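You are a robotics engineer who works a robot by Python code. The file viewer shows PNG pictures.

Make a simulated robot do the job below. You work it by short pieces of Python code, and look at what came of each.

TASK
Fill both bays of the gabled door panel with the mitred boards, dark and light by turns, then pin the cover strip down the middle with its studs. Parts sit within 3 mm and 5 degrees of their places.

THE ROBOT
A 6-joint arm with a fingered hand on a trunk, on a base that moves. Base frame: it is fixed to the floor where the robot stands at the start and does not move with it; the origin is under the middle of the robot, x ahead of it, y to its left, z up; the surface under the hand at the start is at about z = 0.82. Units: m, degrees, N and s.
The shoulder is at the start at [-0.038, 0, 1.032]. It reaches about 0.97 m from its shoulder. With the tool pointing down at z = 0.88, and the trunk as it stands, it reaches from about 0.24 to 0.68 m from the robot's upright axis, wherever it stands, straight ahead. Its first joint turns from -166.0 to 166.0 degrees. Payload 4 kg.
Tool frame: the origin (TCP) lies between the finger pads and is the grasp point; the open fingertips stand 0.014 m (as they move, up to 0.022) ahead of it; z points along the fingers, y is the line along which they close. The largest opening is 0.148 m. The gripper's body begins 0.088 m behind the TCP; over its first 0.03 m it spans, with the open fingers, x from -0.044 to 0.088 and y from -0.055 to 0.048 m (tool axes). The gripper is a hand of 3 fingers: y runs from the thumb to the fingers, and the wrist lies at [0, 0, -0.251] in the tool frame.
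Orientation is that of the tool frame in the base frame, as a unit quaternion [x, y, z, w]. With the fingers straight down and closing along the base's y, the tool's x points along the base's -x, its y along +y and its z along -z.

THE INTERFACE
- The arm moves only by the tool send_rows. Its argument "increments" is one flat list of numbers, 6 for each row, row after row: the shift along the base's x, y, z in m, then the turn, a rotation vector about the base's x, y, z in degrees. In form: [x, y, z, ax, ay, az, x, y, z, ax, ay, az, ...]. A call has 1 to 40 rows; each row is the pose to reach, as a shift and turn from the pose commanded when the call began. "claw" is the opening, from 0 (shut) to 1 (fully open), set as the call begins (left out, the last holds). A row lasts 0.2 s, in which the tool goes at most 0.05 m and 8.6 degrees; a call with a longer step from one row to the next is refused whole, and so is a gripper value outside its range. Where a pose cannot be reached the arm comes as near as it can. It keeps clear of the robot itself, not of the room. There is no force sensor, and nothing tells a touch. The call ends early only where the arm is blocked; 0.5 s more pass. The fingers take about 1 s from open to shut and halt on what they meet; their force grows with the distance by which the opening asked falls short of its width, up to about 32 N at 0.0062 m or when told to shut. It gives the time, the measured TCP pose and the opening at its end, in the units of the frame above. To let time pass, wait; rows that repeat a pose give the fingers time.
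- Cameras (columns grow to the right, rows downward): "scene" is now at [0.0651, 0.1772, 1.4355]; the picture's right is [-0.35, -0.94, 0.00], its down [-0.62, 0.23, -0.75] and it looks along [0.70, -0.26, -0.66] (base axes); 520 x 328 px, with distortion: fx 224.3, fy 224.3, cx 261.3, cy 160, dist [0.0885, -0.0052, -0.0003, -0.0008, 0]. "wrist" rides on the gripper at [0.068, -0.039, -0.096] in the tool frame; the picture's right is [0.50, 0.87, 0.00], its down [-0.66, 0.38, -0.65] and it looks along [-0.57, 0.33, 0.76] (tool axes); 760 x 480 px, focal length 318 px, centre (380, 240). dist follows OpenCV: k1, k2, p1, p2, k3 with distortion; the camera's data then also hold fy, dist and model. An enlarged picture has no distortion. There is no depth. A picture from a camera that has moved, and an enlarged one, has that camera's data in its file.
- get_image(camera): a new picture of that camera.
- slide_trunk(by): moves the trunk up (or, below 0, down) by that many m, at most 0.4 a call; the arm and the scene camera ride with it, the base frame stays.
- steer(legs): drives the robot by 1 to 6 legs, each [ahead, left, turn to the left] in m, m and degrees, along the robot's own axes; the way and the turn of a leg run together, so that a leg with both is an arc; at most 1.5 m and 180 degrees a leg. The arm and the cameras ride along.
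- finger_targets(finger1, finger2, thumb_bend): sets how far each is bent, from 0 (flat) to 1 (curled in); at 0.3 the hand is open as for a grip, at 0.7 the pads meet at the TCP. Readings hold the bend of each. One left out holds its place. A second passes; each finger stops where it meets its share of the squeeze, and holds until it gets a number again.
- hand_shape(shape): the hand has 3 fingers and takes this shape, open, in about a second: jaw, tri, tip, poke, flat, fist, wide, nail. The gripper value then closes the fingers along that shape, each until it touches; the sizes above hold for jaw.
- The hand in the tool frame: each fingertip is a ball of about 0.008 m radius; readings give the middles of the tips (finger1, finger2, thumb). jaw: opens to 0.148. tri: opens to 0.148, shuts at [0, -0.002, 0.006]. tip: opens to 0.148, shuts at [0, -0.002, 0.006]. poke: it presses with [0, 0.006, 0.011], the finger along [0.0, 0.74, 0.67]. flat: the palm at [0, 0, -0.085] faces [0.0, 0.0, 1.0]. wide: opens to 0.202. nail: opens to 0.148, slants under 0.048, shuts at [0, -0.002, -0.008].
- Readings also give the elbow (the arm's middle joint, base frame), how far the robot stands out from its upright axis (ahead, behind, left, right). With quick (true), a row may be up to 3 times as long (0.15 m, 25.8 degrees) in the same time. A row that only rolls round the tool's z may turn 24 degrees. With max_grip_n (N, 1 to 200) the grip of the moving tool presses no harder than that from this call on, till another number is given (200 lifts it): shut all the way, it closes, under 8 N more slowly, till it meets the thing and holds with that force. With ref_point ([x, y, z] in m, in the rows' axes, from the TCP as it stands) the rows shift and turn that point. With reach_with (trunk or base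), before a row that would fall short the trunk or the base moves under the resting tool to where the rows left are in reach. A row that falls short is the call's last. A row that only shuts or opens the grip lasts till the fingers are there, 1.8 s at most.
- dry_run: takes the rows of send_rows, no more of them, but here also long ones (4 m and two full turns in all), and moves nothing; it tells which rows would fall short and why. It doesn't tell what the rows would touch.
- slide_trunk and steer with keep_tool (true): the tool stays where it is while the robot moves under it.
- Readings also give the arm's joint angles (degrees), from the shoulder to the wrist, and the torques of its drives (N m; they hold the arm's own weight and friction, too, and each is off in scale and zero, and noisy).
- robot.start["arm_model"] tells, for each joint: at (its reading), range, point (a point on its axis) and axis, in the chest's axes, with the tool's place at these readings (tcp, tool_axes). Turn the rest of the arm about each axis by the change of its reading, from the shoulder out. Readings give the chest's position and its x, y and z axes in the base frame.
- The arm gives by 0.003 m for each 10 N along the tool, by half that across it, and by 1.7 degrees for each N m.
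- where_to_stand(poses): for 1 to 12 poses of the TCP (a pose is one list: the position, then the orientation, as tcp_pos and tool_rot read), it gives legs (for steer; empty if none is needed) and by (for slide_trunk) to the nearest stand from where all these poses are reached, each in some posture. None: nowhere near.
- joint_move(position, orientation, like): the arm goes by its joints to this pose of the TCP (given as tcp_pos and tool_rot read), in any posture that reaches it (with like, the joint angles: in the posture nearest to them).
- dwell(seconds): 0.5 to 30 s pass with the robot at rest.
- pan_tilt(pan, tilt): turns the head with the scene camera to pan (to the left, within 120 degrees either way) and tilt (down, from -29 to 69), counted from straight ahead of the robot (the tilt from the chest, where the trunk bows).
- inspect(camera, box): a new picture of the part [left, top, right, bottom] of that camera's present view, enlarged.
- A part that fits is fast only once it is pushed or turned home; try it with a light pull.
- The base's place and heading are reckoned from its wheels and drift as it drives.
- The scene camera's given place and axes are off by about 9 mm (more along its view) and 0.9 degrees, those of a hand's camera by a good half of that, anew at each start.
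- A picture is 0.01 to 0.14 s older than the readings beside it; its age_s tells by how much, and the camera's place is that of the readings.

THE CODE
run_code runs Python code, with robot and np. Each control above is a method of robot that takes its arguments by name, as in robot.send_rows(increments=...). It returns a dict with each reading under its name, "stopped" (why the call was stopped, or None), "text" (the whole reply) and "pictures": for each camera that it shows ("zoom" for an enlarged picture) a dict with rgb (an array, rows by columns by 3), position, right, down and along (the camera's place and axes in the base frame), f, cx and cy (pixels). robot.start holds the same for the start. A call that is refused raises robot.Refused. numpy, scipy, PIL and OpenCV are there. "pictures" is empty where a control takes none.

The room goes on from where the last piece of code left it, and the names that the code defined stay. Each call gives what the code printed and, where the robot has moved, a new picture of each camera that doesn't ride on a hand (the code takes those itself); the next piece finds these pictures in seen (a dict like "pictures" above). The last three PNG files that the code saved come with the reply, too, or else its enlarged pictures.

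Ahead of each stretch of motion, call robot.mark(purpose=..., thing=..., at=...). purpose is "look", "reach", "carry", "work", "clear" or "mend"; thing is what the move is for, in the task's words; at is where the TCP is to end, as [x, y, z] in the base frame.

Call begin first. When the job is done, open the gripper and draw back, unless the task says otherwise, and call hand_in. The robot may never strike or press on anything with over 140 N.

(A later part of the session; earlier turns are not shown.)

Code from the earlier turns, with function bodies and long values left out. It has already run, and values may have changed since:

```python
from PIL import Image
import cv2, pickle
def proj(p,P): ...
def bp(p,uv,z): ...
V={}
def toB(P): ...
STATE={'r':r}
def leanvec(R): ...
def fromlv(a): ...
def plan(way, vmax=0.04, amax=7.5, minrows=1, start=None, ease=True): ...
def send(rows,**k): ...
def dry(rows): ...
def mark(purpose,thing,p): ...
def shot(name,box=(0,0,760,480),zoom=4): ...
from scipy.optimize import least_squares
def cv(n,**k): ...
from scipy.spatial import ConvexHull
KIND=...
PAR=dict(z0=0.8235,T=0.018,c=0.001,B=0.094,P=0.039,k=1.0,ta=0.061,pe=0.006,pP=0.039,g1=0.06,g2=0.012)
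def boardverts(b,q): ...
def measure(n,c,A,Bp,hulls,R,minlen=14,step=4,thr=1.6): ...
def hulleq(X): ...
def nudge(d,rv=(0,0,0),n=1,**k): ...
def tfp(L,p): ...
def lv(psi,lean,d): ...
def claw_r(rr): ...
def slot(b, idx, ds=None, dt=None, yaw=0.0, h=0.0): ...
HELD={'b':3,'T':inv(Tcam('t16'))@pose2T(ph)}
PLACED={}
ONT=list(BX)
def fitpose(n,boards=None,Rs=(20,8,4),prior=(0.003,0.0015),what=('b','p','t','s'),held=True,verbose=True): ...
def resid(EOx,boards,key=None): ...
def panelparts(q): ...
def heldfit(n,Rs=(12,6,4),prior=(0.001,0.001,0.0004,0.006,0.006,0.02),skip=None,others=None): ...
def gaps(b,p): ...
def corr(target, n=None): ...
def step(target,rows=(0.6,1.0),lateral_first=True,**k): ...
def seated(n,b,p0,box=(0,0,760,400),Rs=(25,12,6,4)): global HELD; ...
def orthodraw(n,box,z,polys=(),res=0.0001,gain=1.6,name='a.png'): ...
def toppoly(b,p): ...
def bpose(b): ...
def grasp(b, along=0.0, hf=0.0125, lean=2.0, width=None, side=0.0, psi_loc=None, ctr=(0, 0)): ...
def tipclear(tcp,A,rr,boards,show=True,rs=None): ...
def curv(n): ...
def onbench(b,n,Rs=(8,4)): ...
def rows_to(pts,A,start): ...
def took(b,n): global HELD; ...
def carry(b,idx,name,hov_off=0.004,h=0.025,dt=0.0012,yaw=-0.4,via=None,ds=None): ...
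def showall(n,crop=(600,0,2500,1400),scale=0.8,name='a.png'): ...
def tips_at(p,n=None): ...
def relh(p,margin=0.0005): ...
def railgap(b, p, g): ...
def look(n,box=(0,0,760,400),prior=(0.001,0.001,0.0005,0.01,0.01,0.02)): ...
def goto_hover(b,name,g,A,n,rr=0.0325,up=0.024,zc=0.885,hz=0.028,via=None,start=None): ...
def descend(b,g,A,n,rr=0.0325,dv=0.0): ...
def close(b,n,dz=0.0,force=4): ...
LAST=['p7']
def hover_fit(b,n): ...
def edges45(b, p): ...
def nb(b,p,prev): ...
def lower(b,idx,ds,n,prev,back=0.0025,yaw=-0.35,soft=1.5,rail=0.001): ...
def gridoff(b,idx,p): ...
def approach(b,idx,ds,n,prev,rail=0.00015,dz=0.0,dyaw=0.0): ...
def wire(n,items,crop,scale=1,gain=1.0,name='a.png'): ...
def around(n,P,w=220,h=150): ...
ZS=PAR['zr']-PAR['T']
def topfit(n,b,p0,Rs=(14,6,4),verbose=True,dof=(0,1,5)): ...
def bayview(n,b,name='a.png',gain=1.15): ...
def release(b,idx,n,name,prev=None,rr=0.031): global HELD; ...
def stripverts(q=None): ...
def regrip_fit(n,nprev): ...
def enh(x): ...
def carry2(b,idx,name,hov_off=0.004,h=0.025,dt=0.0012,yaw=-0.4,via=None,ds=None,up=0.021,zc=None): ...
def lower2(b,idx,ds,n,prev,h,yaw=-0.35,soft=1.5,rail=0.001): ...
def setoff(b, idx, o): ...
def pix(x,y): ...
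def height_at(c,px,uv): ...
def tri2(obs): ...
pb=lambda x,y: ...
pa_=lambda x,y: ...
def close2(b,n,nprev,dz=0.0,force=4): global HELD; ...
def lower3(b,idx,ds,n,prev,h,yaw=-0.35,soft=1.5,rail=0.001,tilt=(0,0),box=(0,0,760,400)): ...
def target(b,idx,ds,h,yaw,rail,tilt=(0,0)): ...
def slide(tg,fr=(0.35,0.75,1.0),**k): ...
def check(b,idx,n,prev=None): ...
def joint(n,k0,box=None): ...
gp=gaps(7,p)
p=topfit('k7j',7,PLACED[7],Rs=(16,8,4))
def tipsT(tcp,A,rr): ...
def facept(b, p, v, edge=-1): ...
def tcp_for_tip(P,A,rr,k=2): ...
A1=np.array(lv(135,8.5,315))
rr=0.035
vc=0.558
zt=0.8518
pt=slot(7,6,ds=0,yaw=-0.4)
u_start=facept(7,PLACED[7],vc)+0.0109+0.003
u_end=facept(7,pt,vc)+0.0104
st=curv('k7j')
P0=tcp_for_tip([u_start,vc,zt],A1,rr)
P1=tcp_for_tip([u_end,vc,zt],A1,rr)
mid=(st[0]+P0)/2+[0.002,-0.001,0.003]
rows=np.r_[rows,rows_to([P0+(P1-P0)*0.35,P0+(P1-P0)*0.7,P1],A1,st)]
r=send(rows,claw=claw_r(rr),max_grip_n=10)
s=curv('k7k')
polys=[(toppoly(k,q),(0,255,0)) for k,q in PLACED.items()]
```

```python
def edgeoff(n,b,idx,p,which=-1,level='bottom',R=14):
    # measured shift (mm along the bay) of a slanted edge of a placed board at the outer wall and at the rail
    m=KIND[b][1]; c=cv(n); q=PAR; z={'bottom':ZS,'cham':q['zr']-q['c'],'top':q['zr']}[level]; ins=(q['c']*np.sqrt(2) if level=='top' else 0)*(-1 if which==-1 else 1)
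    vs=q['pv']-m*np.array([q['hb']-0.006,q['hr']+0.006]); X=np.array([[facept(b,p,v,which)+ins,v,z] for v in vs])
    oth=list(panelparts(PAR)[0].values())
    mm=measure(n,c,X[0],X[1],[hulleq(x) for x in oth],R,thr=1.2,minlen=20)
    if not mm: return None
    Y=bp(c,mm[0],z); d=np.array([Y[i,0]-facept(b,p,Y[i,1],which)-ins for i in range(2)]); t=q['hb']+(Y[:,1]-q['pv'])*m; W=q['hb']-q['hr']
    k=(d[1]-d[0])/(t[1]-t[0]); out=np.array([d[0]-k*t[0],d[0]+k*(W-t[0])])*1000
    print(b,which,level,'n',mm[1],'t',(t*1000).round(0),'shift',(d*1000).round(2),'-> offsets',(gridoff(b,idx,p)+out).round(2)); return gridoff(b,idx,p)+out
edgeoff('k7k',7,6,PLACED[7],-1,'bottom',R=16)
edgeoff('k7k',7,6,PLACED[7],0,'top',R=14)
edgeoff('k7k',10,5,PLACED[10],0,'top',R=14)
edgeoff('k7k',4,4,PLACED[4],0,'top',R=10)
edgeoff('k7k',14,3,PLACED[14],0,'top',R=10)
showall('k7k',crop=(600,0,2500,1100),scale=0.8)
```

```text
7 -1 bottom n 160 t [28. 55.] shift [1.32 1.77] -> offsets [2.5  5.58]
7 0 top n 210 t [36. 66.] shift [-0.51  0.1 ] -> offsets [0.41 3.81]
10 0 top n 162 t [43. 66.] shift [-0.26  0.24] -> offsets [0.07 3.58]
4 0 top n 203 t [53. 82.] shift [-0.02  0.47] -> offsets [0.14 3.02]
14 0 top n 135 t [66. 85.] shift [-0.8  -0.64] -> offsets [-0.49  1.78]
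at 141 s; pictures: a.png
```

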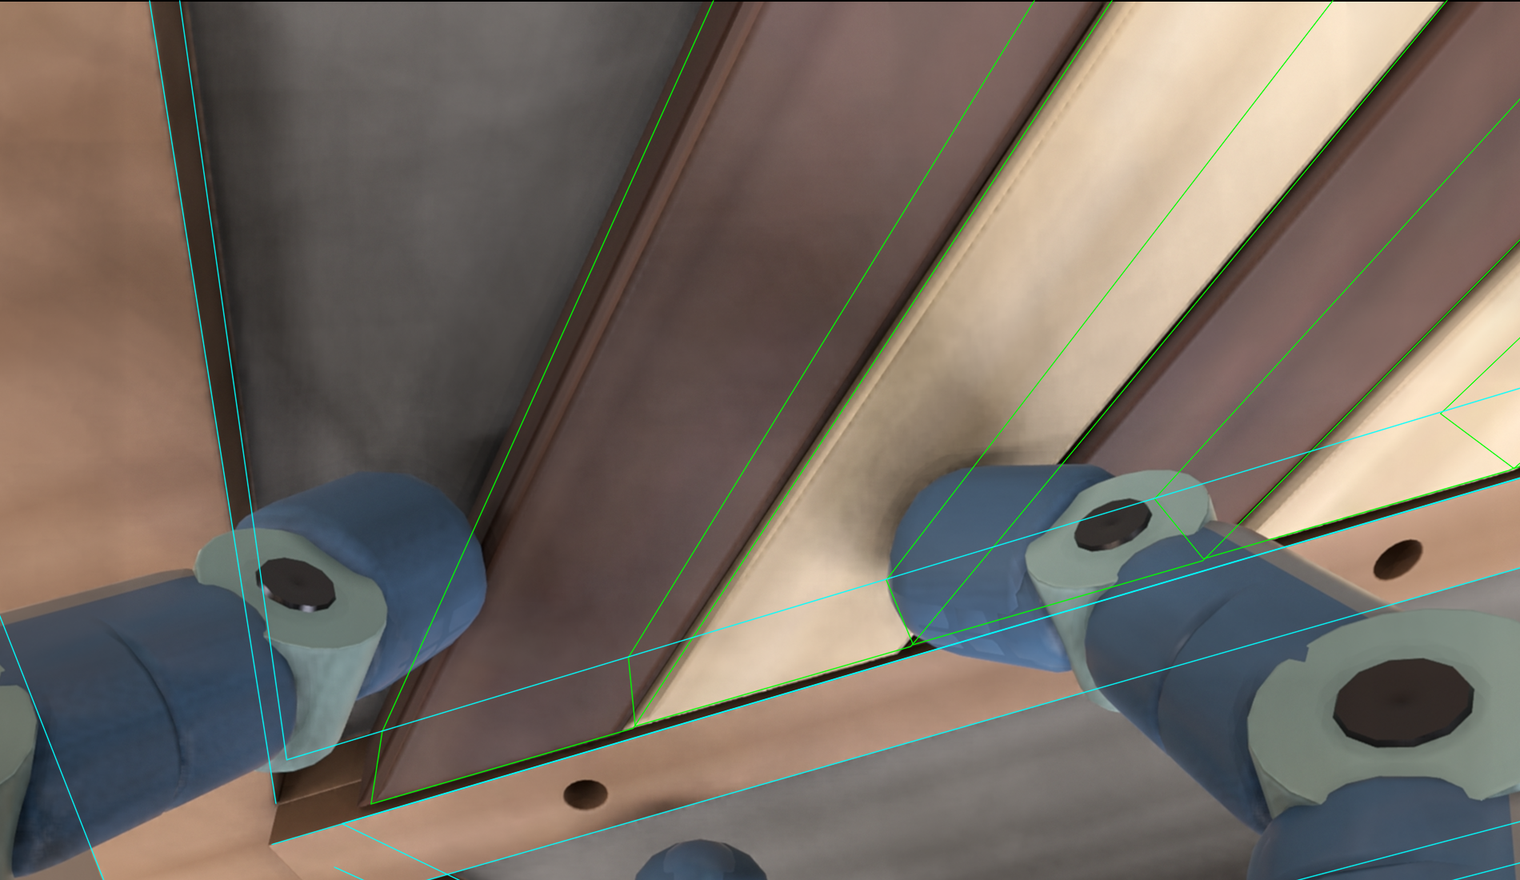

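```python
r=nudge([-0.0023,-0.0002,0],n=2); print(r['fingertips'],r['joint torques'])
shot('k7l',box=(0,0,760,400)); fitpose('k7l',Rs=(20,8,4),what=('p',)); LAST[0]='k7l'
s=curv('k7l'); print(tipsT(s[0],leanvec(s[1]),rr).round(4))
edgeoff('k7l',7,6,PLACED[7],-1,'bottom',R=16)
for b,i in ((7,6),(10,5),(4,4),(14,3)): edgeoff('k7l',b,i,PLACED[b],0,'cham',R=10)
orthodraw('k7l',(-0.10,0.15,0.49,0.61),PAR['zr'],polys,res=0.00015,gain=1.15,name='a.png')
```

```text
t=141.2 uvz [0.0796 0.5822 0.8628] psi/lean/dir [135.02   8.95 314.93] gap 0.0534 j [128.8, 60.2, 0.0, 78.2, 18.6, 45.4, -95.9] stop None
[[0.0307, 0.0166, 0.0057], [-0.0302, 0.0168, 0.0061], [0.0006, -0.0348, 0.0069]] [0.86, -16.98, -0.2, -6.39, 0.17, -0.03, 0.01]
k7l 12 edges [-1.   -1.89 -0.67 -0.17  0.43 -0.01] med 0.3 max 2.0 sd [0.77 1.22 0.47 0.31 0.13 0.3 ]
[[0.0455 0.5727 0.8597]
 [0.0883 0.6156 0.8597]
 [0.1036 0.5575 0.8516]]
7 -1 bottom n 167 t [28. 57.] shift [1.27 1.67] -> offsets [2.54 5.34]
7 0 cham n 230 t [48. 81.] shift [-0.02  0.71] -> offsets [0.55 4.16]
10 0 cham n 165 t [43. 67.] shift [0.43 0.91] -> offsets [0.8  4.22]
4 0 cham n 202 t [53. 82.] shift [0.13 0.59] -> offsets [0.34 3.14]
14 0 cham n 136 t [66. 85.] shift [-1.21 -1.07] -> offsets [-0.86  1.35]
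at 141 s; pictures: scene, a.png
```

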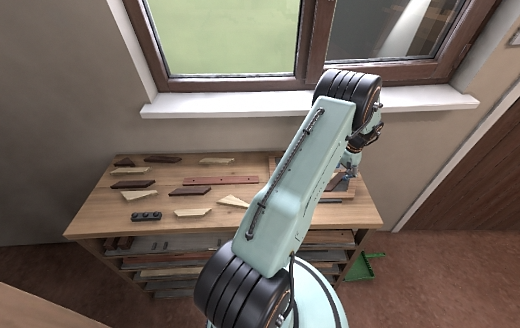

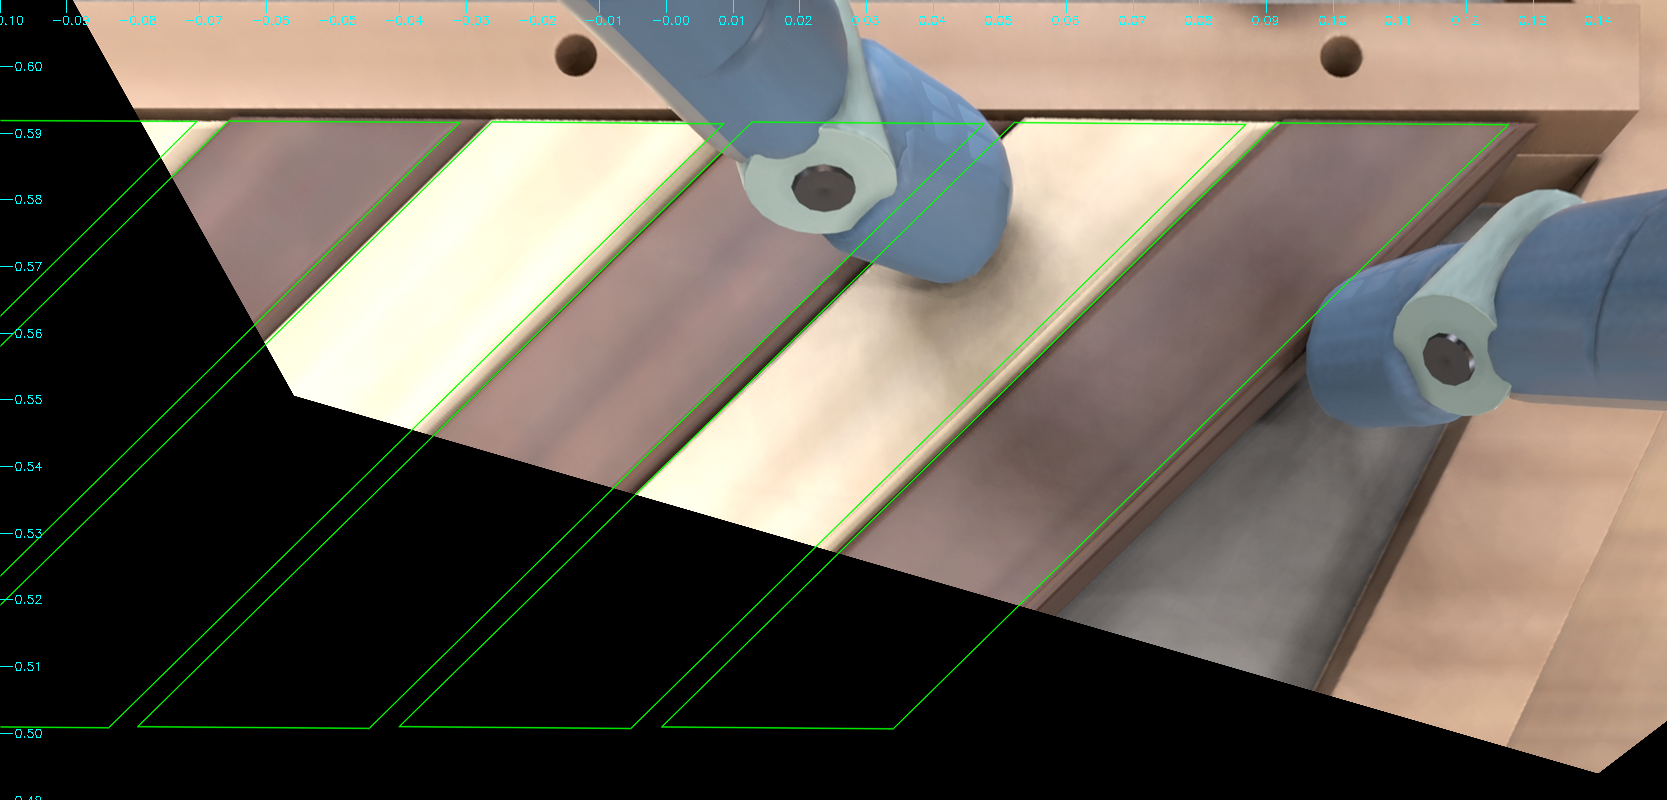

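```python
r=nudge([-0.0019,-0.0008,0],n=2); print(r['fingertips'],r['joint torques'])
def rowcheck(n,bs):
    shot(n,box=(0,0,760,400)); fitpose(n,Rs=(20,8,4),what=('p',)); LAST[0]=n
    s=curv(n); print(tipsT(s[0],leanvec(s[1]),rr).round(4))
    edgeoff(n,bs[0][0],bs[0][1],PLACED[bs[0][0]],-1,'bottom',R=16)
    for b,i in bs: edgeoff(n,b,i,PLACED[b],0,'cham',R=10)
rowcheck('k7m',((7,6),(10,5),(4,4),(14,3)))
orthodraw('k7m',(-0.10,0.15,0.49,0.61),PAR['zr'],polys,res=0.00015,gain=1.15,name='a.png')
```

```text
t=142.0 uvz [0.0779 0.5818 0.8625] psi/lean/dir [135.02   8.95 314.93] gap 0.0556 j [128.6, 59.9, 0.0, 78.9, 18.7, 45.1, -95.9] stop None
[[0.0307, 0.0166, 0.0057], [-0.0302, 0.0168, 0.0061], [-0.0004, -0.0348, 0.005]] [1.22, -16.35, -0.45, -7.01, 0.22, 0.09, -0.02]
k7m 12 edges [ 1.72 -1.83 -0.06 -0.4  -0.26  0.5 ] med 0.33 max 2.1 sd [0.75 1.24 0.46 0.32 0.13 0.3 ]
[[0.0428 0.572  0.8598]
 [0.0856 0.6149 0.8598]
 [0.1009 0.5568 0.8518]]
7 -1 bottom n 165 t [27. 56.] shift [0.56 0.82] -> offsets [1.97 4.31]
7 0 cham n 282 t [38. 80.] shift [-0.56 -0.08] -> offsets [0.67 3.23]
10 0 cham n 165 t [42. 66.] shift [0.24 0.47] -> offsets [1.07 3.5 ]
4 0 cham n 204 t [52. 82.] shift [0.03 0.47] -> offsets [0.3  3.01]
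14 0 cham n 146 t [64. 85.] shift [-1.29 -1.12] -> offsets [-0.92  1.29]
at 142 s; pictures: scene, a.png
```

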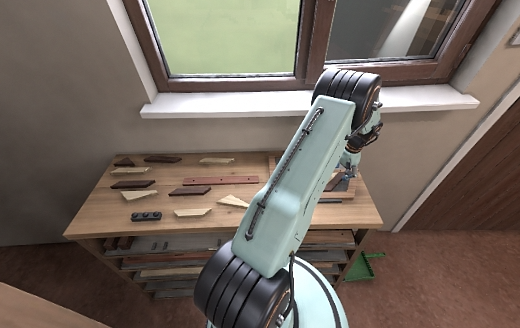

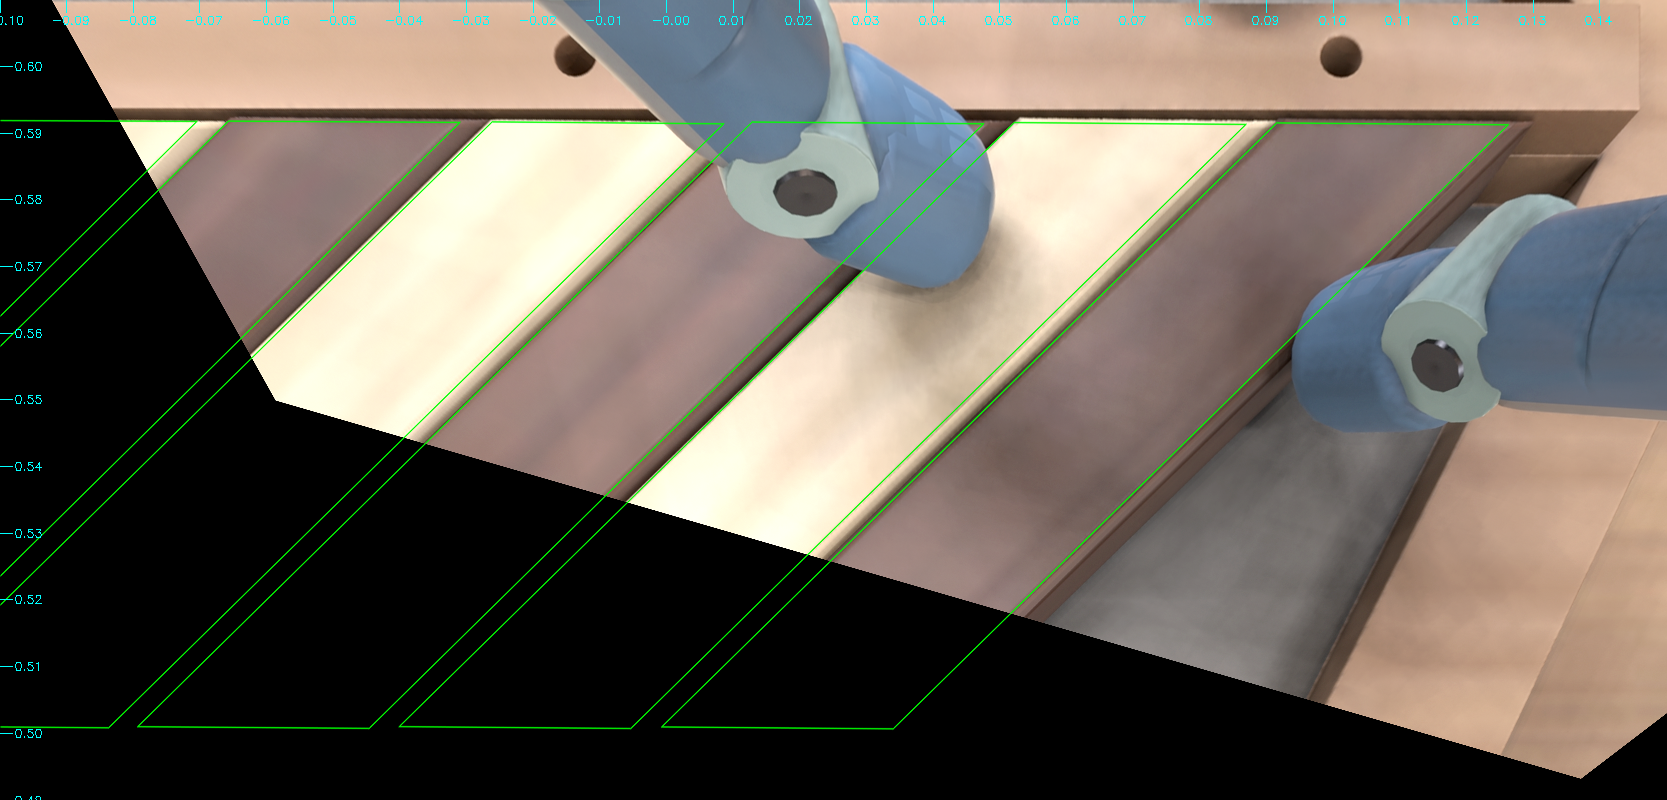

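```python
r=nudge([-0.002,-0.0009,0],n=2); print(r['fingertips'],r['joint torques'])
rowcheck('k7n',((7,6),(10,5),(4,4),(14,3)))
orthodraw('k7n',(-0.10,0.15,0.49,0.61),PAR['zr'],polys,res=0.00015,gain=1.15,name='a.png')
```

```text
t=142.7 uvz [0.0761 0.5785 0.8628] psi/lean/dir [135.02   8.79 314.86] gap 0.0532 j [128.5, 59.7, 0.0, 79.3, 18.7, 44.8, -95.9] stop None
[[0.0307, 0.0166, 0.0057], [-0.0302, 0.0168, 0.0061], [0.0008, -0.0362, 0.0068]] [0.64, -16.37, -0.11, -6.13, 0.2, 0.27, 0.06]
k7n 11 edges [ 0.74 -1.4   1.02  0.28  0.17  1.42] med 0.28 max 2.1 sd [0.74 1.3  0.47 0.34 0.14 0.32]
[[0.041  0.5712 0.8598]
 [0.0838 0.6141 0.8599]
 [0.0991 0.556  0.8518]]
7 -1 bottom n 166 t [27. 56.] shift [0.29 0.48] -> offsets [1.77 3.88]
7 0 cham n 202 t [42. 83.] shift [-0.75 -0.42] -> offsets [0.57 2.81]
10 0 cham n 165 t [41. 65.] shift [0.02 0.19] -> offsets [0.98 3.14]
4 0 cham n 204 t [51. 81.] shift [-0.04  0.3 ] -> offsets [0.42 2.81]
14 0 cham n 153 t [63. 85.] shift [-1.34 -1.16] -> offsets [-0.97  1.26]
at 143 s; pictures: scene, a.png
```

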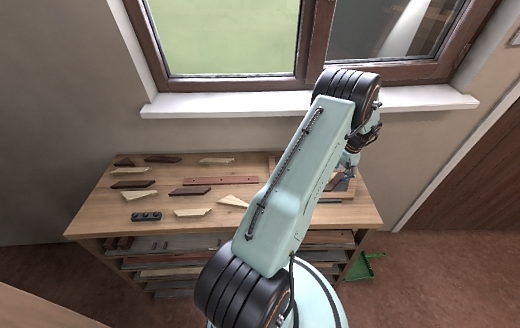

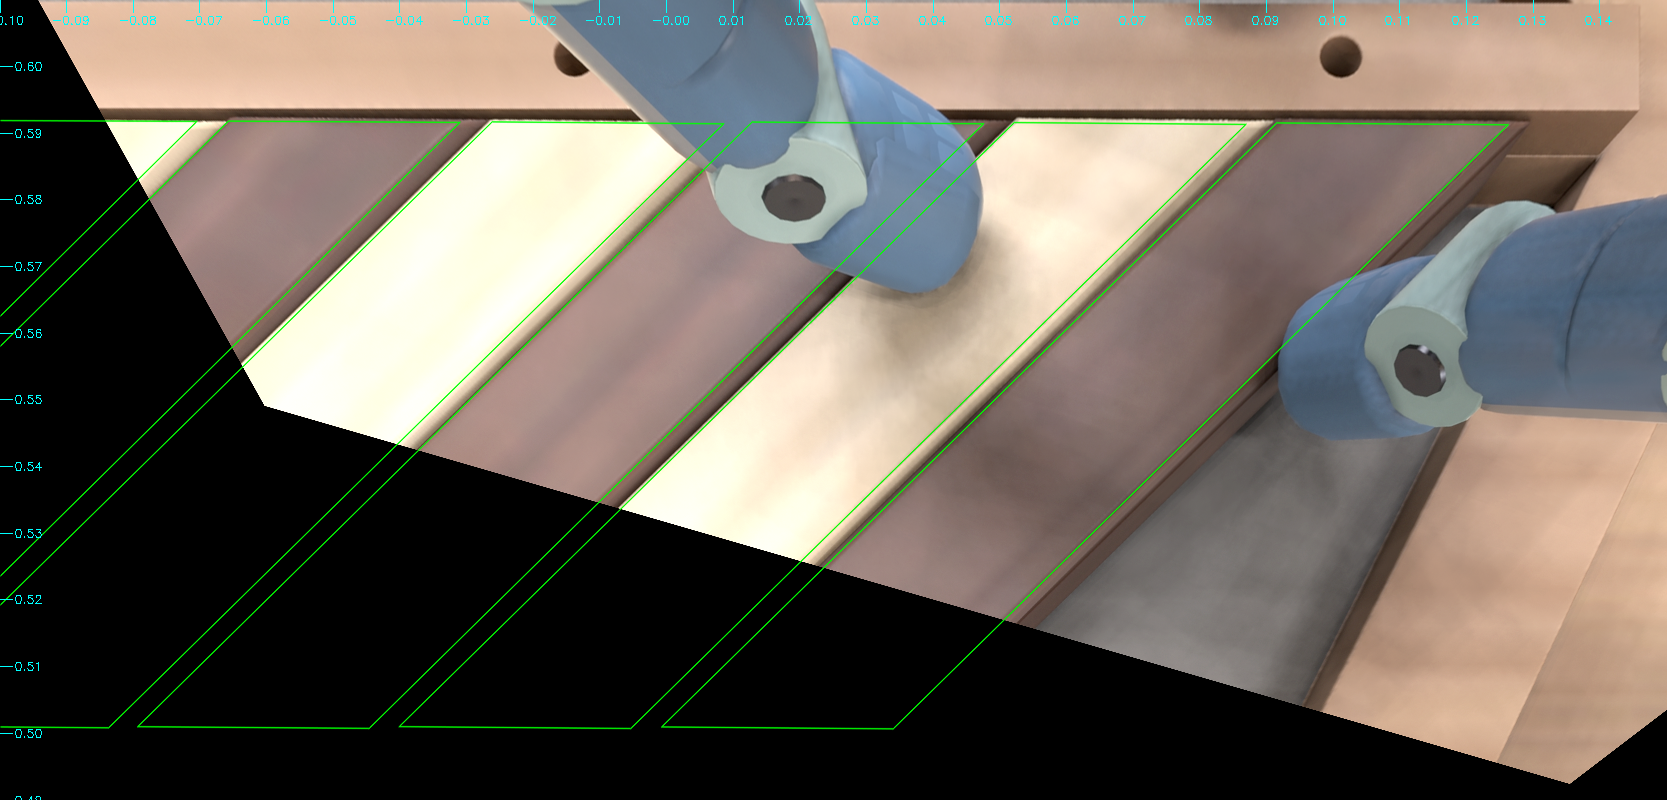

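```python
setoff(7,6,(1.4,3.5)); setoff(10,5,(1.0,3.05)); setoff(4,4,(0.8,2.7))
def grasp_gab(b,hf=0.0128,lean=1.0):
    w=0.0356; return grasp(b,hf=hf,lean=lean,width=w,side=0.0156-w/2)
g,A,rr=grasp_gab(12,hf=0.0128); print(g,A,rr); tipclear(g,A,0.037,ONT)
def goto_hover2(b,name,g,A,n,rr=0.0325,zc=0.885,hz=0.028,via=None,first=None,force=5,fit=True):
    st=curv(LAST[0]); p0=st[0]; a0=leanvec(st[1]); hov=g+[0,0,hz]
    da=np.array(A)-a0; da[0]=(da[0]+180)%360-180; d=hov-p0; L=np.linalg.norm(d[:2]); e=np.r_[d[:2]/L,0]; k=min(0.035,0.3*L)
    pre=[(p0+f,a0) for f in (first or [[0,0,0.012]])]
    way=pre+[(np.r_[(p0+e*k)[:2],max(zc,p0[2]+0.015)],a0+da*0.12)]+(via or [])+[(np.r_[(hov-e*k)[:2],zc],a0+da*0.92),(hov,A)]
    rows=plan(way[(1 if first else 0):],vmax=0.04,amax=7.5,start=st)
    if first: rows=np.r_[[np.r_[toB(first[0]),0,0,0]],rows]
    dr=dry(rows); assert dr['text'].startswith('every'), dr['text']
    mark('reach',name,g); send(rows,claw=claw_r(rr),max_grip_n=force)
    shot(n,box=(0,0,760,480)); fitpose(n,what=('b','p','t')); LAST[0]=n
    if fit:
        p=onbench(b,n,Rs=(12,6,4)); print('board moved',((p-bpose(b))[:2]*1000).round(1),np.degrees(p[5]-bpose(b)[5]).round(2)); PAR.update({'u%d'%b:p[0],'v%d'%b:p[1],'a%d'%b:p[5]})
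goto_hover2(12,'light gable board',g,A,'k12a',rr=0.037,zc=0.9,first=[[0.004,-0.001,0.001],[0.005,-0.002,0.018]])
g,A,rr=grasp_gab(12,hf=0.0128); tipclear(g,A,0.037,ONT)
showall('k12a',crop=(0,0,3040,1920),scale=0.5)
```

```text
7 [1.37 3.52] -0.59
10 [0.97 3.07] -0.58
4 [0.77 2.72] -0.54
[-0.71963131  0.52448559  0.84159479] [ 8.99244618e+01 -1.31839078e-03 -9.99999131e-01] 0.03206666666666667
[('f1', np.float64(12.3), [(12, np.float64(0.8)), (5, np.float64(10.3))]), ('f2', np.float64(12.3), [(12, np.float64(0.9)), (5, np.float64(15.5))]), ('th', np.float64(11.4), [(12, np.float64(2.8)), (5, np.float64(65.9))])]
24 rows: every row is in reach
t=148.1 uvz [-0.7205  0.5243  0.8685] psi/lean/dir [ 90.14   1.06 264.18] gap 0.0589 j [45.3, 56.0, 0.0, 69.5, 4.1, 50.1, 43.4] stop None
k12a 44 edges [-0.9  -0.4  -1.51 -0.59  0.74 -0.16] med 0.45 max 2.0 sd [0.4  0.31 0.33 0.07 0.11 0.06]
 fit k12a 6 edges pos [-0.71953  0.51853  0.82358] ang [  0.     0.   -44.99] res 0.43 1.7 sd [0.07 0.06 1.59]
board moved [ 0.1 -0.2] 0.09
[('f1', np.float64(12.3), [(12, np.float64(0.8)), (5, np.float64(10.5))]), ('f2', np.float64(12.3), [(12, np.float64(0.9)), (5, np.float64(15.7))]), ('th', np.float64(11.4), [(12, np.float64(2.8)), (5, np.float64(66.1))])]
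at 148 s; pictures: scene, a.png
```

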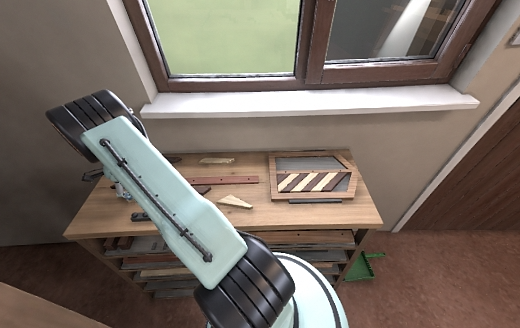

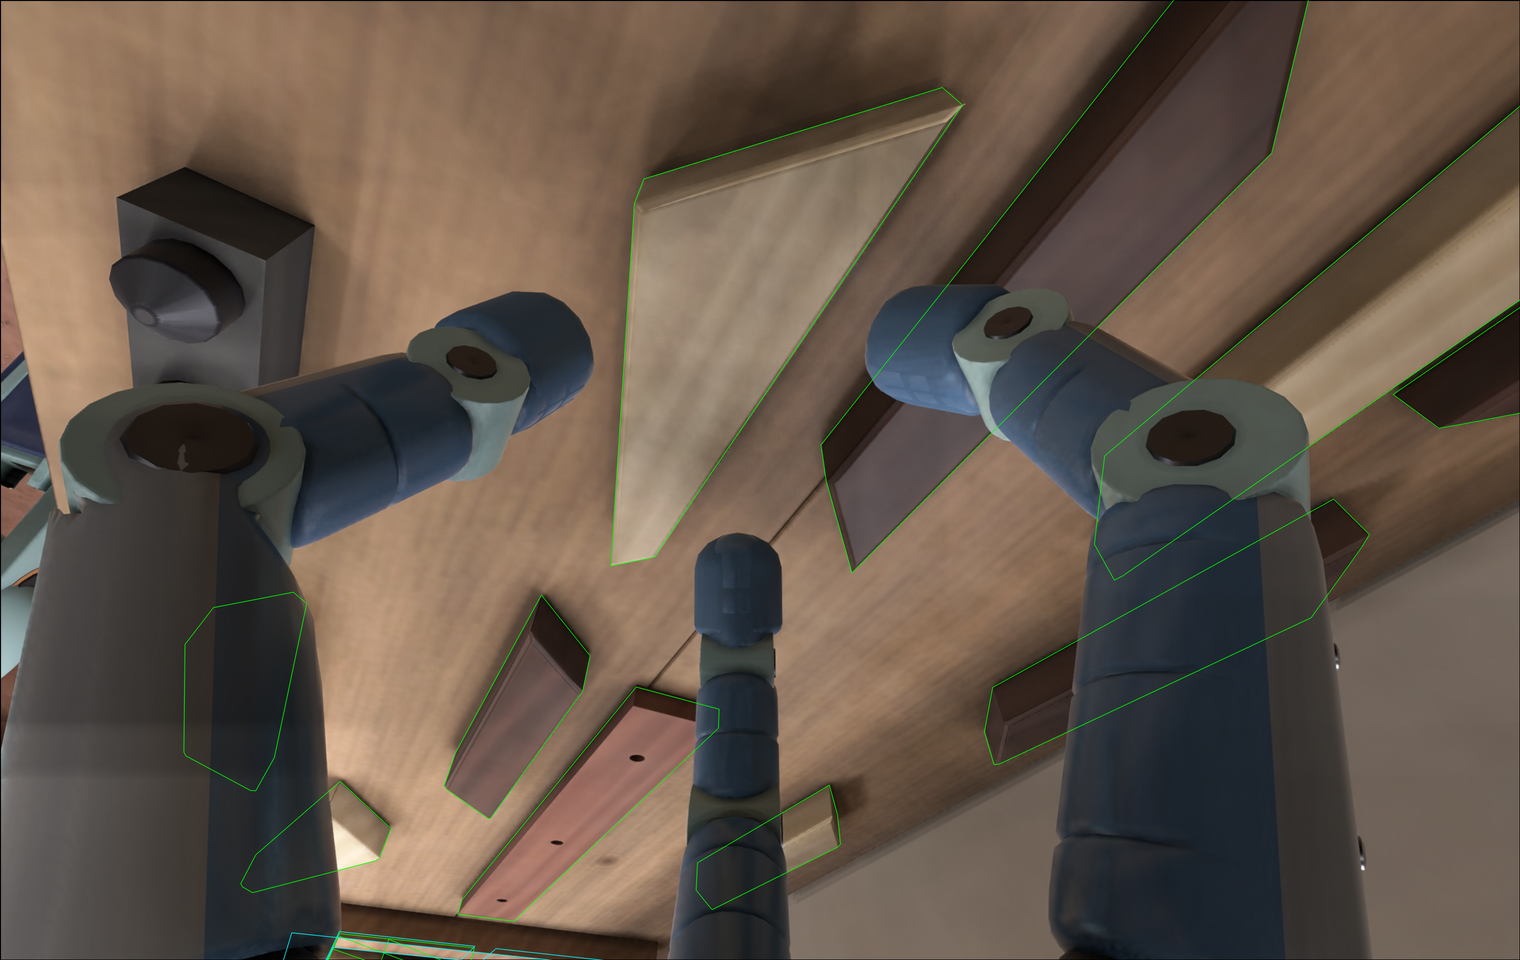

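```python
err=descend(12,g,A,'k12b',dv=0.0008,rr=0.037)
if np.abs(err).max()<0.0015:
    p=close2(12,'k12c','k12b',dz=float(np.clip(err[2],-0.001,0.0003)) if err[2]<0 else 0.0)
    showall('k12c',scale=0.6)
else: showall('k12b',scale=0.5)
```

```text
[('f1', np.float64(12.4), [(12, np.float64(1.6)), (5, np.float64(9.7))]), ('f2', np.float64(12.4), [(12, np.float64(1.7)), (5, np.float64(15.0))]), ('th', np.float64(11.4), [(12, np.float64(2.0)), (5, np.float64(65.3))])]
t=149.2 uvz [-0.7183  0.5266  0.8402] psi/lean/dir [ 90.14   0.98 272.21] gap 0.0589 j [45.3, 58.9, 0.0, 68.8, 4.3, 47.9, 43.1] stop None
[1.33, -17.9, -0.34, -6.81, 0.05, -0.12, 0.02]
k12b 24 edges [ 1.79  1.13  1.19 -0.53  0.14 -0.96] med 0.37 max 2.2 sd [0.67 0.48 0.39 0.09 0.12 0.06]
err [ 0.5  0.3 -0.8] [0.08 0.03 0.04]
[('f1', np.float64(11.5), [(12, np.float64(1.9)), (5, np.float64(9.5))]), ('f2', np.float64(11.5), [(12, np.float64(2.0)), (5, np.float64(15.1))]), ('th', np.float64(10.6), [(12, np.float64(1.9)), (5, np.float64(65.1))])]
t=150.5 uvz [-0.7182  0.5266  0.8404] psi/lean/dir [ 90.14   0.98 272.21] gap 0.0469 j [45.3, 58.8, 0.0, 68.8, 4.3, 47.9, 43.0] stop None
[[0.0237, 0.0147, 0.0045], [-0.0232, 0.0155, 0.0055], [-0.0001, -0.034, 0.006]] [1.43, -17.7, -0.4, -7.11, 0.06, 0.0, -0.03]
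t=150.9 uvz [-0.7183  0.5265  0.8405] psi/lean/dir [ 90.14   0.98 272.21] gap 0.0469 j [45.3, 58.8, 0.0, 68.8, 4.3, 47.9, 43.0] stop None
[[0.0237, 0.0147, 0.0045], [-0.0232, 0.0155, 0.0055], [-0.0001, -0.034, 0.006]] [1.35, -17.67, -0.29, -7.03, 0.05, -0.08, -0.02]
k12c 21 edges [-2.11 -3.54 -1.93  0.1  -0.07 -1.72] med 0.62 max 2.4 sd [0.62 0.32 0.48 0.09 0.15 0.06]
 fit k12c 6 edges pos [-0.72009  0.51835  0.82509] ang [  1.16   0.38 -45.39] res 0.39 1.0 sd [0.06 0.11 0.14 9.91 2.65 1.71]
tips above bottom [np.float64(0.0123), np.float64(0.0116), np.float64(0.0103)] piece in tool [ 0.0008 -0.007   0.0166]
at 151 s; pictures: scene, a.png
```

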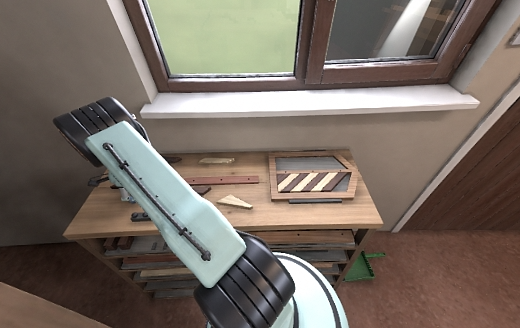

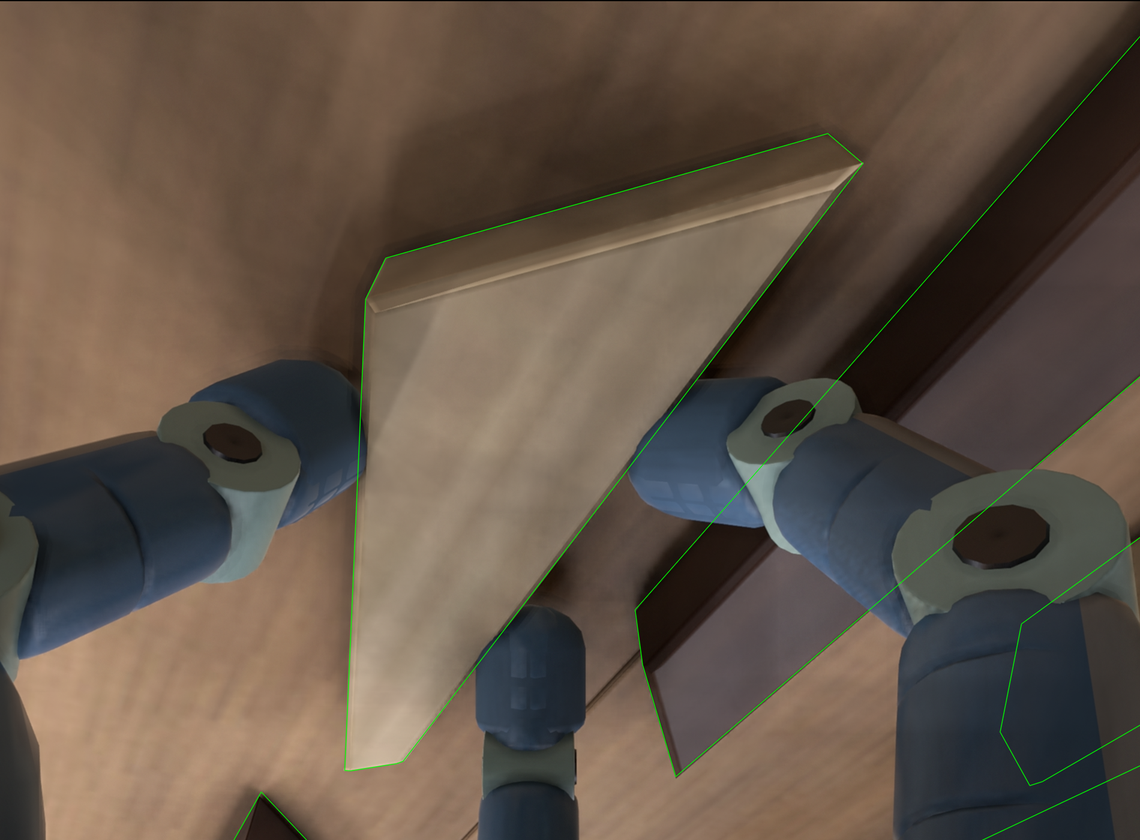

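```python
carry2(12,7,'light gable board',ds=0.004,hov_off=0.002,yaw=-0.4,up=0.024,zc=0.892)
p=hover_fit(12,'k12d')
print([round(t[2]-p[2],4) for t in tips_at(p)],gridoff(12,7,p),nb(12,p,7))
showall('k12d',scale=0.7)
```

```text
26 rows: every row is in reach
t=156.7 uvz [0.0938 0.5398 0.8748] psi/lean/dir [134.56   0.41 217.55] gap 0.0471 j [128.6, 56.0, 0.0, 84.5, 6.0, 42.7, -86.6] stop None
[[0.0238, 0.0133, 0.0044], [-0.0237, 0.0136, 0.0054], [-0.0005, -0.034, 0.006]] [1.26, -16.68, -0.45, -6.25, -0.03, -0.07, 0.02]
k12d 12 edges [ 0.96 -0.17  1.13 -0.04  0.04 -1.4 ] med 0.32 max 1.8 sd [0.78 0.91 0.58 0.19 0.17 0.12]
 fit k12d 6 edges pos [0.09776 0.53389 0.85804] ang [ 0.86  0.87 -1.1 ] res 0.41 1.3 sd [0.1  0.09 0.19 7.2  8.56 1.81]
  moved in hand [ 0.21 -0.04 -0.07] [ 0.97  0.51 -0.33]
{'rail': array([2.17, 1.93]), 'outer': array([ 0.31, -0.77]), 'h': array([26. , 25. , 25.7, 25.9]), 'yaw': np.float64(-1.03), 'gable': array([-3.36, -1.51])}
[np.float64(0.0121), np.float64(0.0114), np.float64(0.0108)] [ 6.57111026 10.20188967] [4.79 6.27]
at 157 s; pictures: scene, a.png
```

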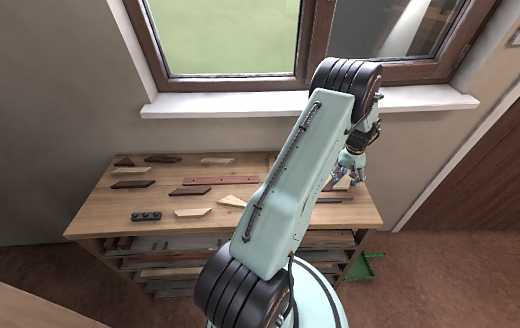

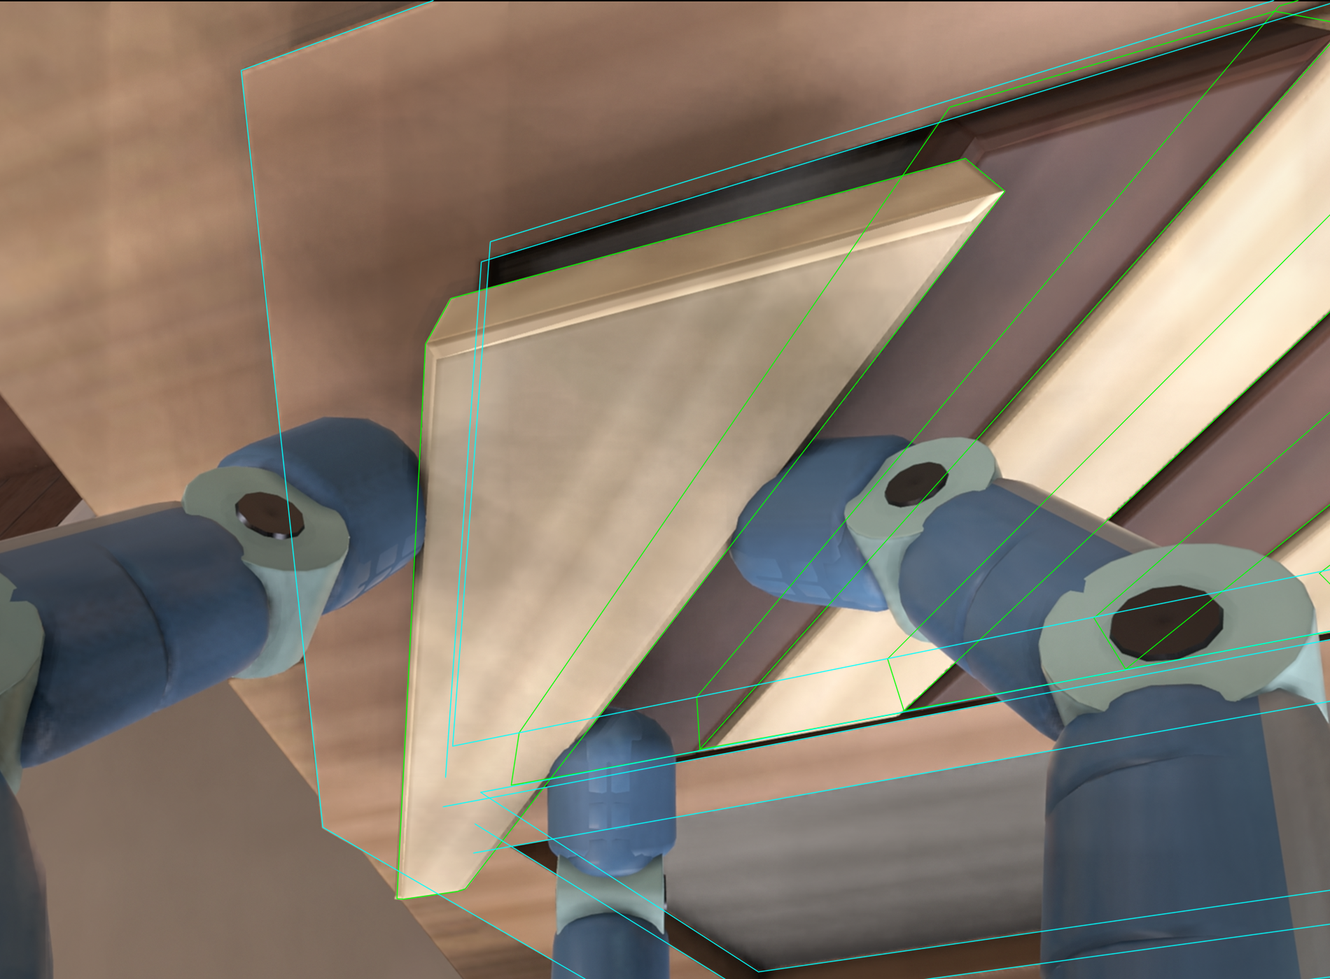

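```python
n='k12d'; shot(n); 
e=fitpose(n,Rs=(20,8,4),what=('p',))
im=V[n]['rgb'].copy(); 
for x in e:
    a,b=x[4]; cv2.line(im,tuple(np.round(a).astype(int)),tuple(np.round(b).astype(int)),(255,0,0),2)
Image.fromarray(im).resize((1520,960),Image.LANCZOS).save('a.png')
print([(x[1],x[2],x[5]) for x in e])
```

```text
k12d 12 edges [ 0.98 -0.17  1.12 -0.04  0.04 -1.41] med 0.32 max 1.8 sd [0.78 0.91 0.58 0.19 0.17 0.12]
[('pedges', 0, 132), ('pedges', 2, 212), ('pedges', 10, 56), ('pedges', 14, 224), ('pedges', 20, 4), ('pedges', 22, 43), ('pedges', 28, 145), ('pedges', 30, 178), ('pedges', 32, 28), ('pedges', 34, 210), ('pedges', 38, 165), ('pedges', 40, 74)]
at 157 s; pictures: a.png
```

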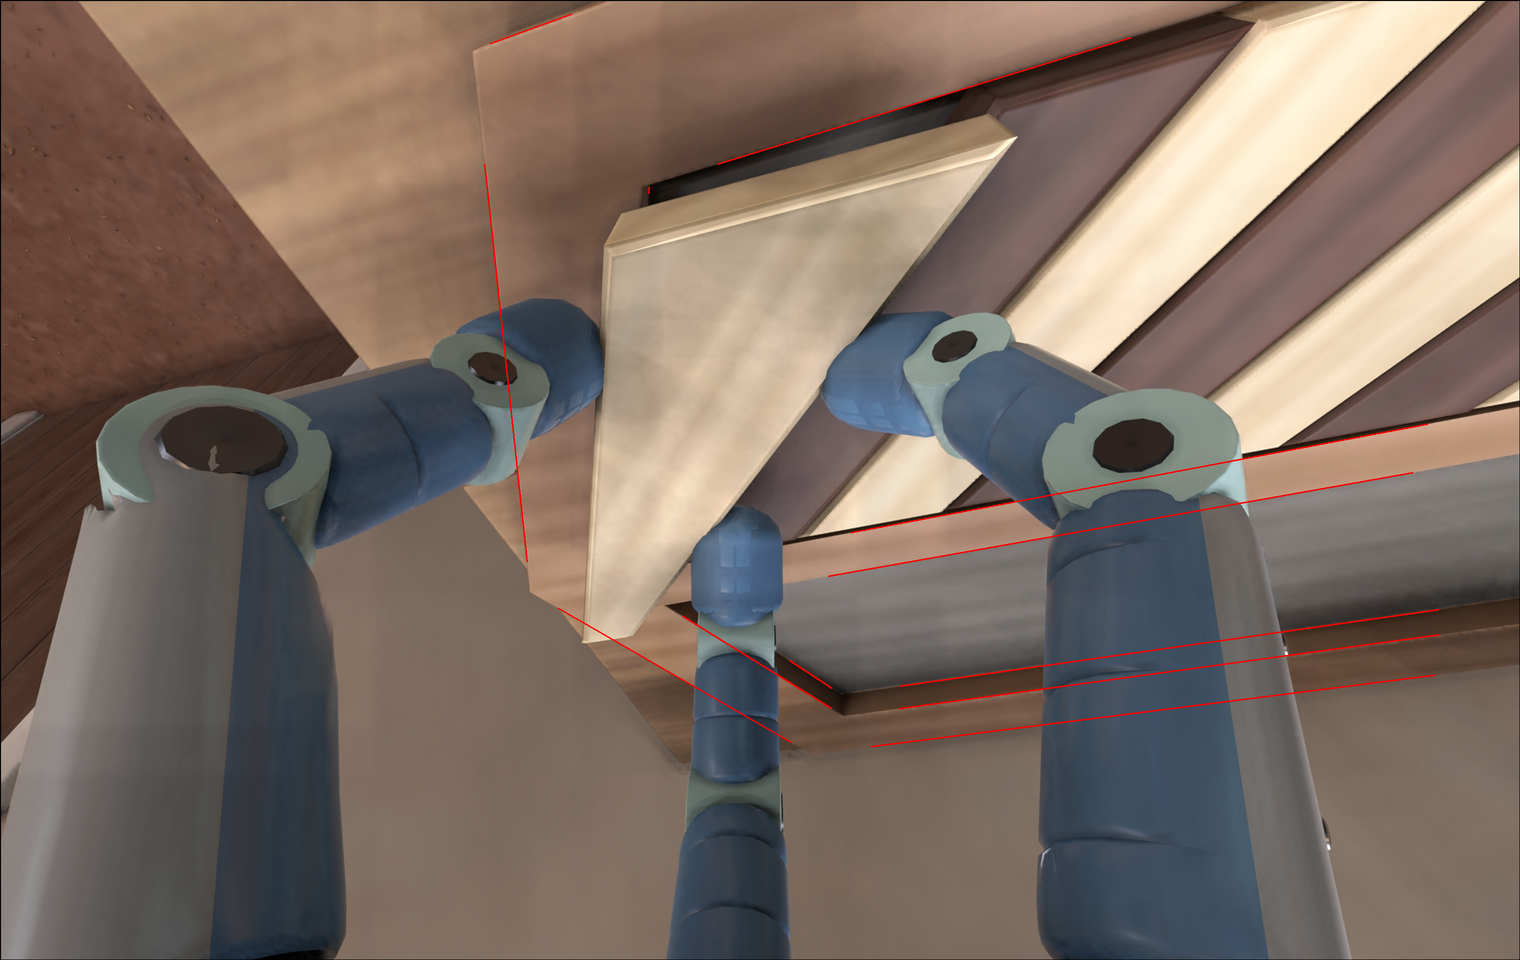

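```python
def objedges(n,L,pose,others=(),R=4,thr=1.6):
    c=cv(n); X=tfp(L,pose); uv,zc=proj(c,X); hv=ConvexHull(uv).vertices; E=[]; H=[hulleq(x) for x in others]
    for i,j in zip(hv,np.roll(hv,-1)):
        m=measure(n,c,X[i],X[j],H,R,thr=thr,minlen=20)
        if m: E.append((i,j)+m)
    return E
def eres(n,X,E):
    c=cv(n); v=V[n]; Rm=np.stack([c['right'],c['down'],c['along']],1); Y=(X-c['position'])@Rm
    ia=[e[0] for e in E]; ib=[e[1] for e in E]; pts=np.array([e[2] for e in E]); w=np.array([min(1,np.sqrt(e[3]/40)) for e in E])
    l=np.cross(Y[ia],Y[ib]); l/=np.linalg.norm(l[:,:2],axis=1)[:,None]
    return ((l[:,None,0]*(pts[...,0]-v['cx'])+l[:,None,1]*(pts[...,1]-v['cy'])+l[:,None,2]*v['f'])*w[:,None]).ravel()
L=boardverts(12,PAR); pd=HELD['p'].copy()
views=[('k12a',bpose(12)),('k12b',bpose(12)),('k12d',pd)]
Es=[objedges(n,L,p,R=5) for n,p in views]
for (n,p),E in zip(views,Es): print(n,[(e[0],e[1],e[3]) for e in E],eres(n,tfp(L,p),E).round(1))
def f(x):
    q=dict(PAR); q['g1']+=x[0]; q['g2']+=x[1]; L=boardverts(12,q); out=[]
    for k,((n,p),E) in enumerate(zip(views,Es)):
        d=x[2+6*k:8+6*k]; out.append(eres(n,tfp(L,p+d),E)); out.append(d/np.array([0.002,0.002,0.0004 if k<2 else 0.002,0.002 if k<2 else 0.05,0.002 if k<2 else 0.05,0.05]))
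    return np.concatenate(out)
s=least_squares(f,np.zeros(20),x_scale=0.001); print(s.x[:2]*1000,np.sqrt(np.diag(np.linalg.inv(s.jac.T@s.jac)))[:2]*1000,s.fun.round(1)); print(s.x[2:].reshape(3,6)*1000)
```

```text
k12a [(np.int32(0), np.int32(4), 6), (np.int32(4), np.int32(7), 181), (np.int32(11), np.int32(10), 17), (np.int32(6), np.int32(5), 149), (np.int32(5), np.int32(1), 7), (np.int32(1), np.int32(0), 147)] [ 0.1  0.1 -2.5 -1.7  0.   0.1 -0.4 -0.2 -0.5 -0.5 -0.3  0.1]
k12b [(np.int32(0), np.int32(4), 17), (np.int32(4), np.int32(7), 173), (np.int32(11), np.int32(10), 19), (np.int32(6), np.int32(5), 123), (np.int32(5), np.int32(1), 18), (np.int32(1), np.int32(0), 178)] [-2.7 -2.7 -3.7 -1.7  0.7  0.8  0.  -0.5 -0.7 -0.6  0.4  0.7]
k12d [(np.int32(0), np.int32(4), 17), (np.int32(4), np.int32(7), 197), (np.int32(11), np.int32(10), 19), (np.int32(6), np.int32(5), 136), (np.int32(5), np.int32(1), 18), (np.int32(1), np.int32(0), 190)] [ 0.4 -0.2 -0.  -0.5  0.2  0.  -0.3  1.6 -0.5 -0.7 -0.3  0.4]
[0.46221039 0.1914074 ] [0.13387053 0.16590743] [ 0.9  0.9 -0.4 -0.5 -0.1 -0.  -0.5  0.7 -0.1 -0.1 -0.6 -0.5 -0.1  0.1
 -0.2 -0.1 -0.3 -0.  -0.1 -0.1  0.  -0.4  0.4  0.4 -0.3  0.1 -0.2 -0.1
  0.3  0.1 -0.1  0.1 -0.1  0.   0.2 -0.   0.1  0.2 -0.2  0.  -0.1 -0.1
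 -0.2  1.2 -0.7 -0.6 -0.4  0.3 -0.1  0.1 -0.3  0.  -0.2 -0. ]
[[-0.15917552  0.23256053 -0.08224287 -0.25330509 -0.50289515 -0.65828567]
 [-0.2529967   0.25297044 -0.02466758  0.01688879  0.49327937 -0.99003984]
 [-0.1469759   0.18073743 -0.57339357  1.51127303 -9.21617672 -2.41702374]]
at 157 s; pictures: none, as the robot has not moved
```

```python
PAR['g1']+=0.00046; PAR['g2']+=0.00019
p=heldfit('k12d',Rs=(6,4),prior=(0.002,0.002,0.002,0.05,0.05,0.05)); print(gaps(12,p),[round(t[2]-p[2],4) for t in tips_at(p)])
p=lower3(12,7,0.0058,'k12e',7,h=0.0143,yaw=-0.45,rail=0.0008,soft=2.5)
showall('k12e',scale=0.7)
```

```text
fit k12d 6 edges pos [0.09763 0.53406 0.85752] ang [ 0.95  0.41 -1.23] res 0.28 1.2 sd [0.09 0.08 0.18 7.04 8.4  1.79]
  moved in hand [-0.13  0.17 -0.53] [ 0.09 -0.47 -0.13]
{'rail': array([2.12, 1.84]), 'outer': array([ 0.61, -0.62]), 'h': array([24.9, 24.4, 25.7, 25.8]), 'yaw': np.float64(-1.15), 'gable': array([-3.51, -1.66])} [np.float64(0.0126), np.float64(0.0119), np.float64(0.0113)]
(np.float64(0.014677247939971216), array([0.0131, 0.0142, 0.0055])) {'rail': array([0.91, 0.8 ]), 'outer': array([ 0.47, -0.01]), 'h': array([14.3, 14.3, 14.3, 14.3]), 'yaw': np.float64(-0.45), 'gable': array([-0.84, -0.3 ])} gap to neighbour [3.18 2.71]
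  cmd [ -1.85   0.81 -10.89] [-0.95 -0.41  0.7 ]
t=157.5 uvz [0.0905 0.5413 0.8642] psi/lean/dir [135.62   0.9  144.58] gap 0.046 j [127.9, 57.2, 0.0, 84.1, 5.0, 42.2, -86.2] stop None
[[0.0238, 0.0139, 0.0056], [-0.0256, 0.0132, 0.0065], [-0.0005, -0.034, 0.006]] [1.59, -16.3, -0.22, -6.08, 0.05, -0.05, -0.03]
k12e 11 edges [ 0.59 -0.57 -1.12  0.05 -0.13 -0.28] med 0.4 max 1.9 sd [0.75 0.88 0.58 0.19 0.15 0.11]
 fit k12e 6 edges pos [0.09523 0.53425 0.84595] ang [-1.36 -0.26  0.03] res 0.28 1.2 sd [0.09 0.08 0.17 6.54 7.83 1.61]
  moved in hand [-0.19 -0.37 -0.52] [-1.49 -0.25  0.41]
{'rail': array([0.83, 0.85]), 'outer': array([-0.47, -0.36]), 'h': array([14.1, 14.4, 12.3, 12.3]), 'yaw': np.float64(0.1), 'gable': array([-0.11,  0.35])}
offset [5.53 5.38] tips [-0.0003 -0.0012  0.0002]
gap to neighbour [3.74 1.45]
at 158 s; pictures: scene, a.png
```

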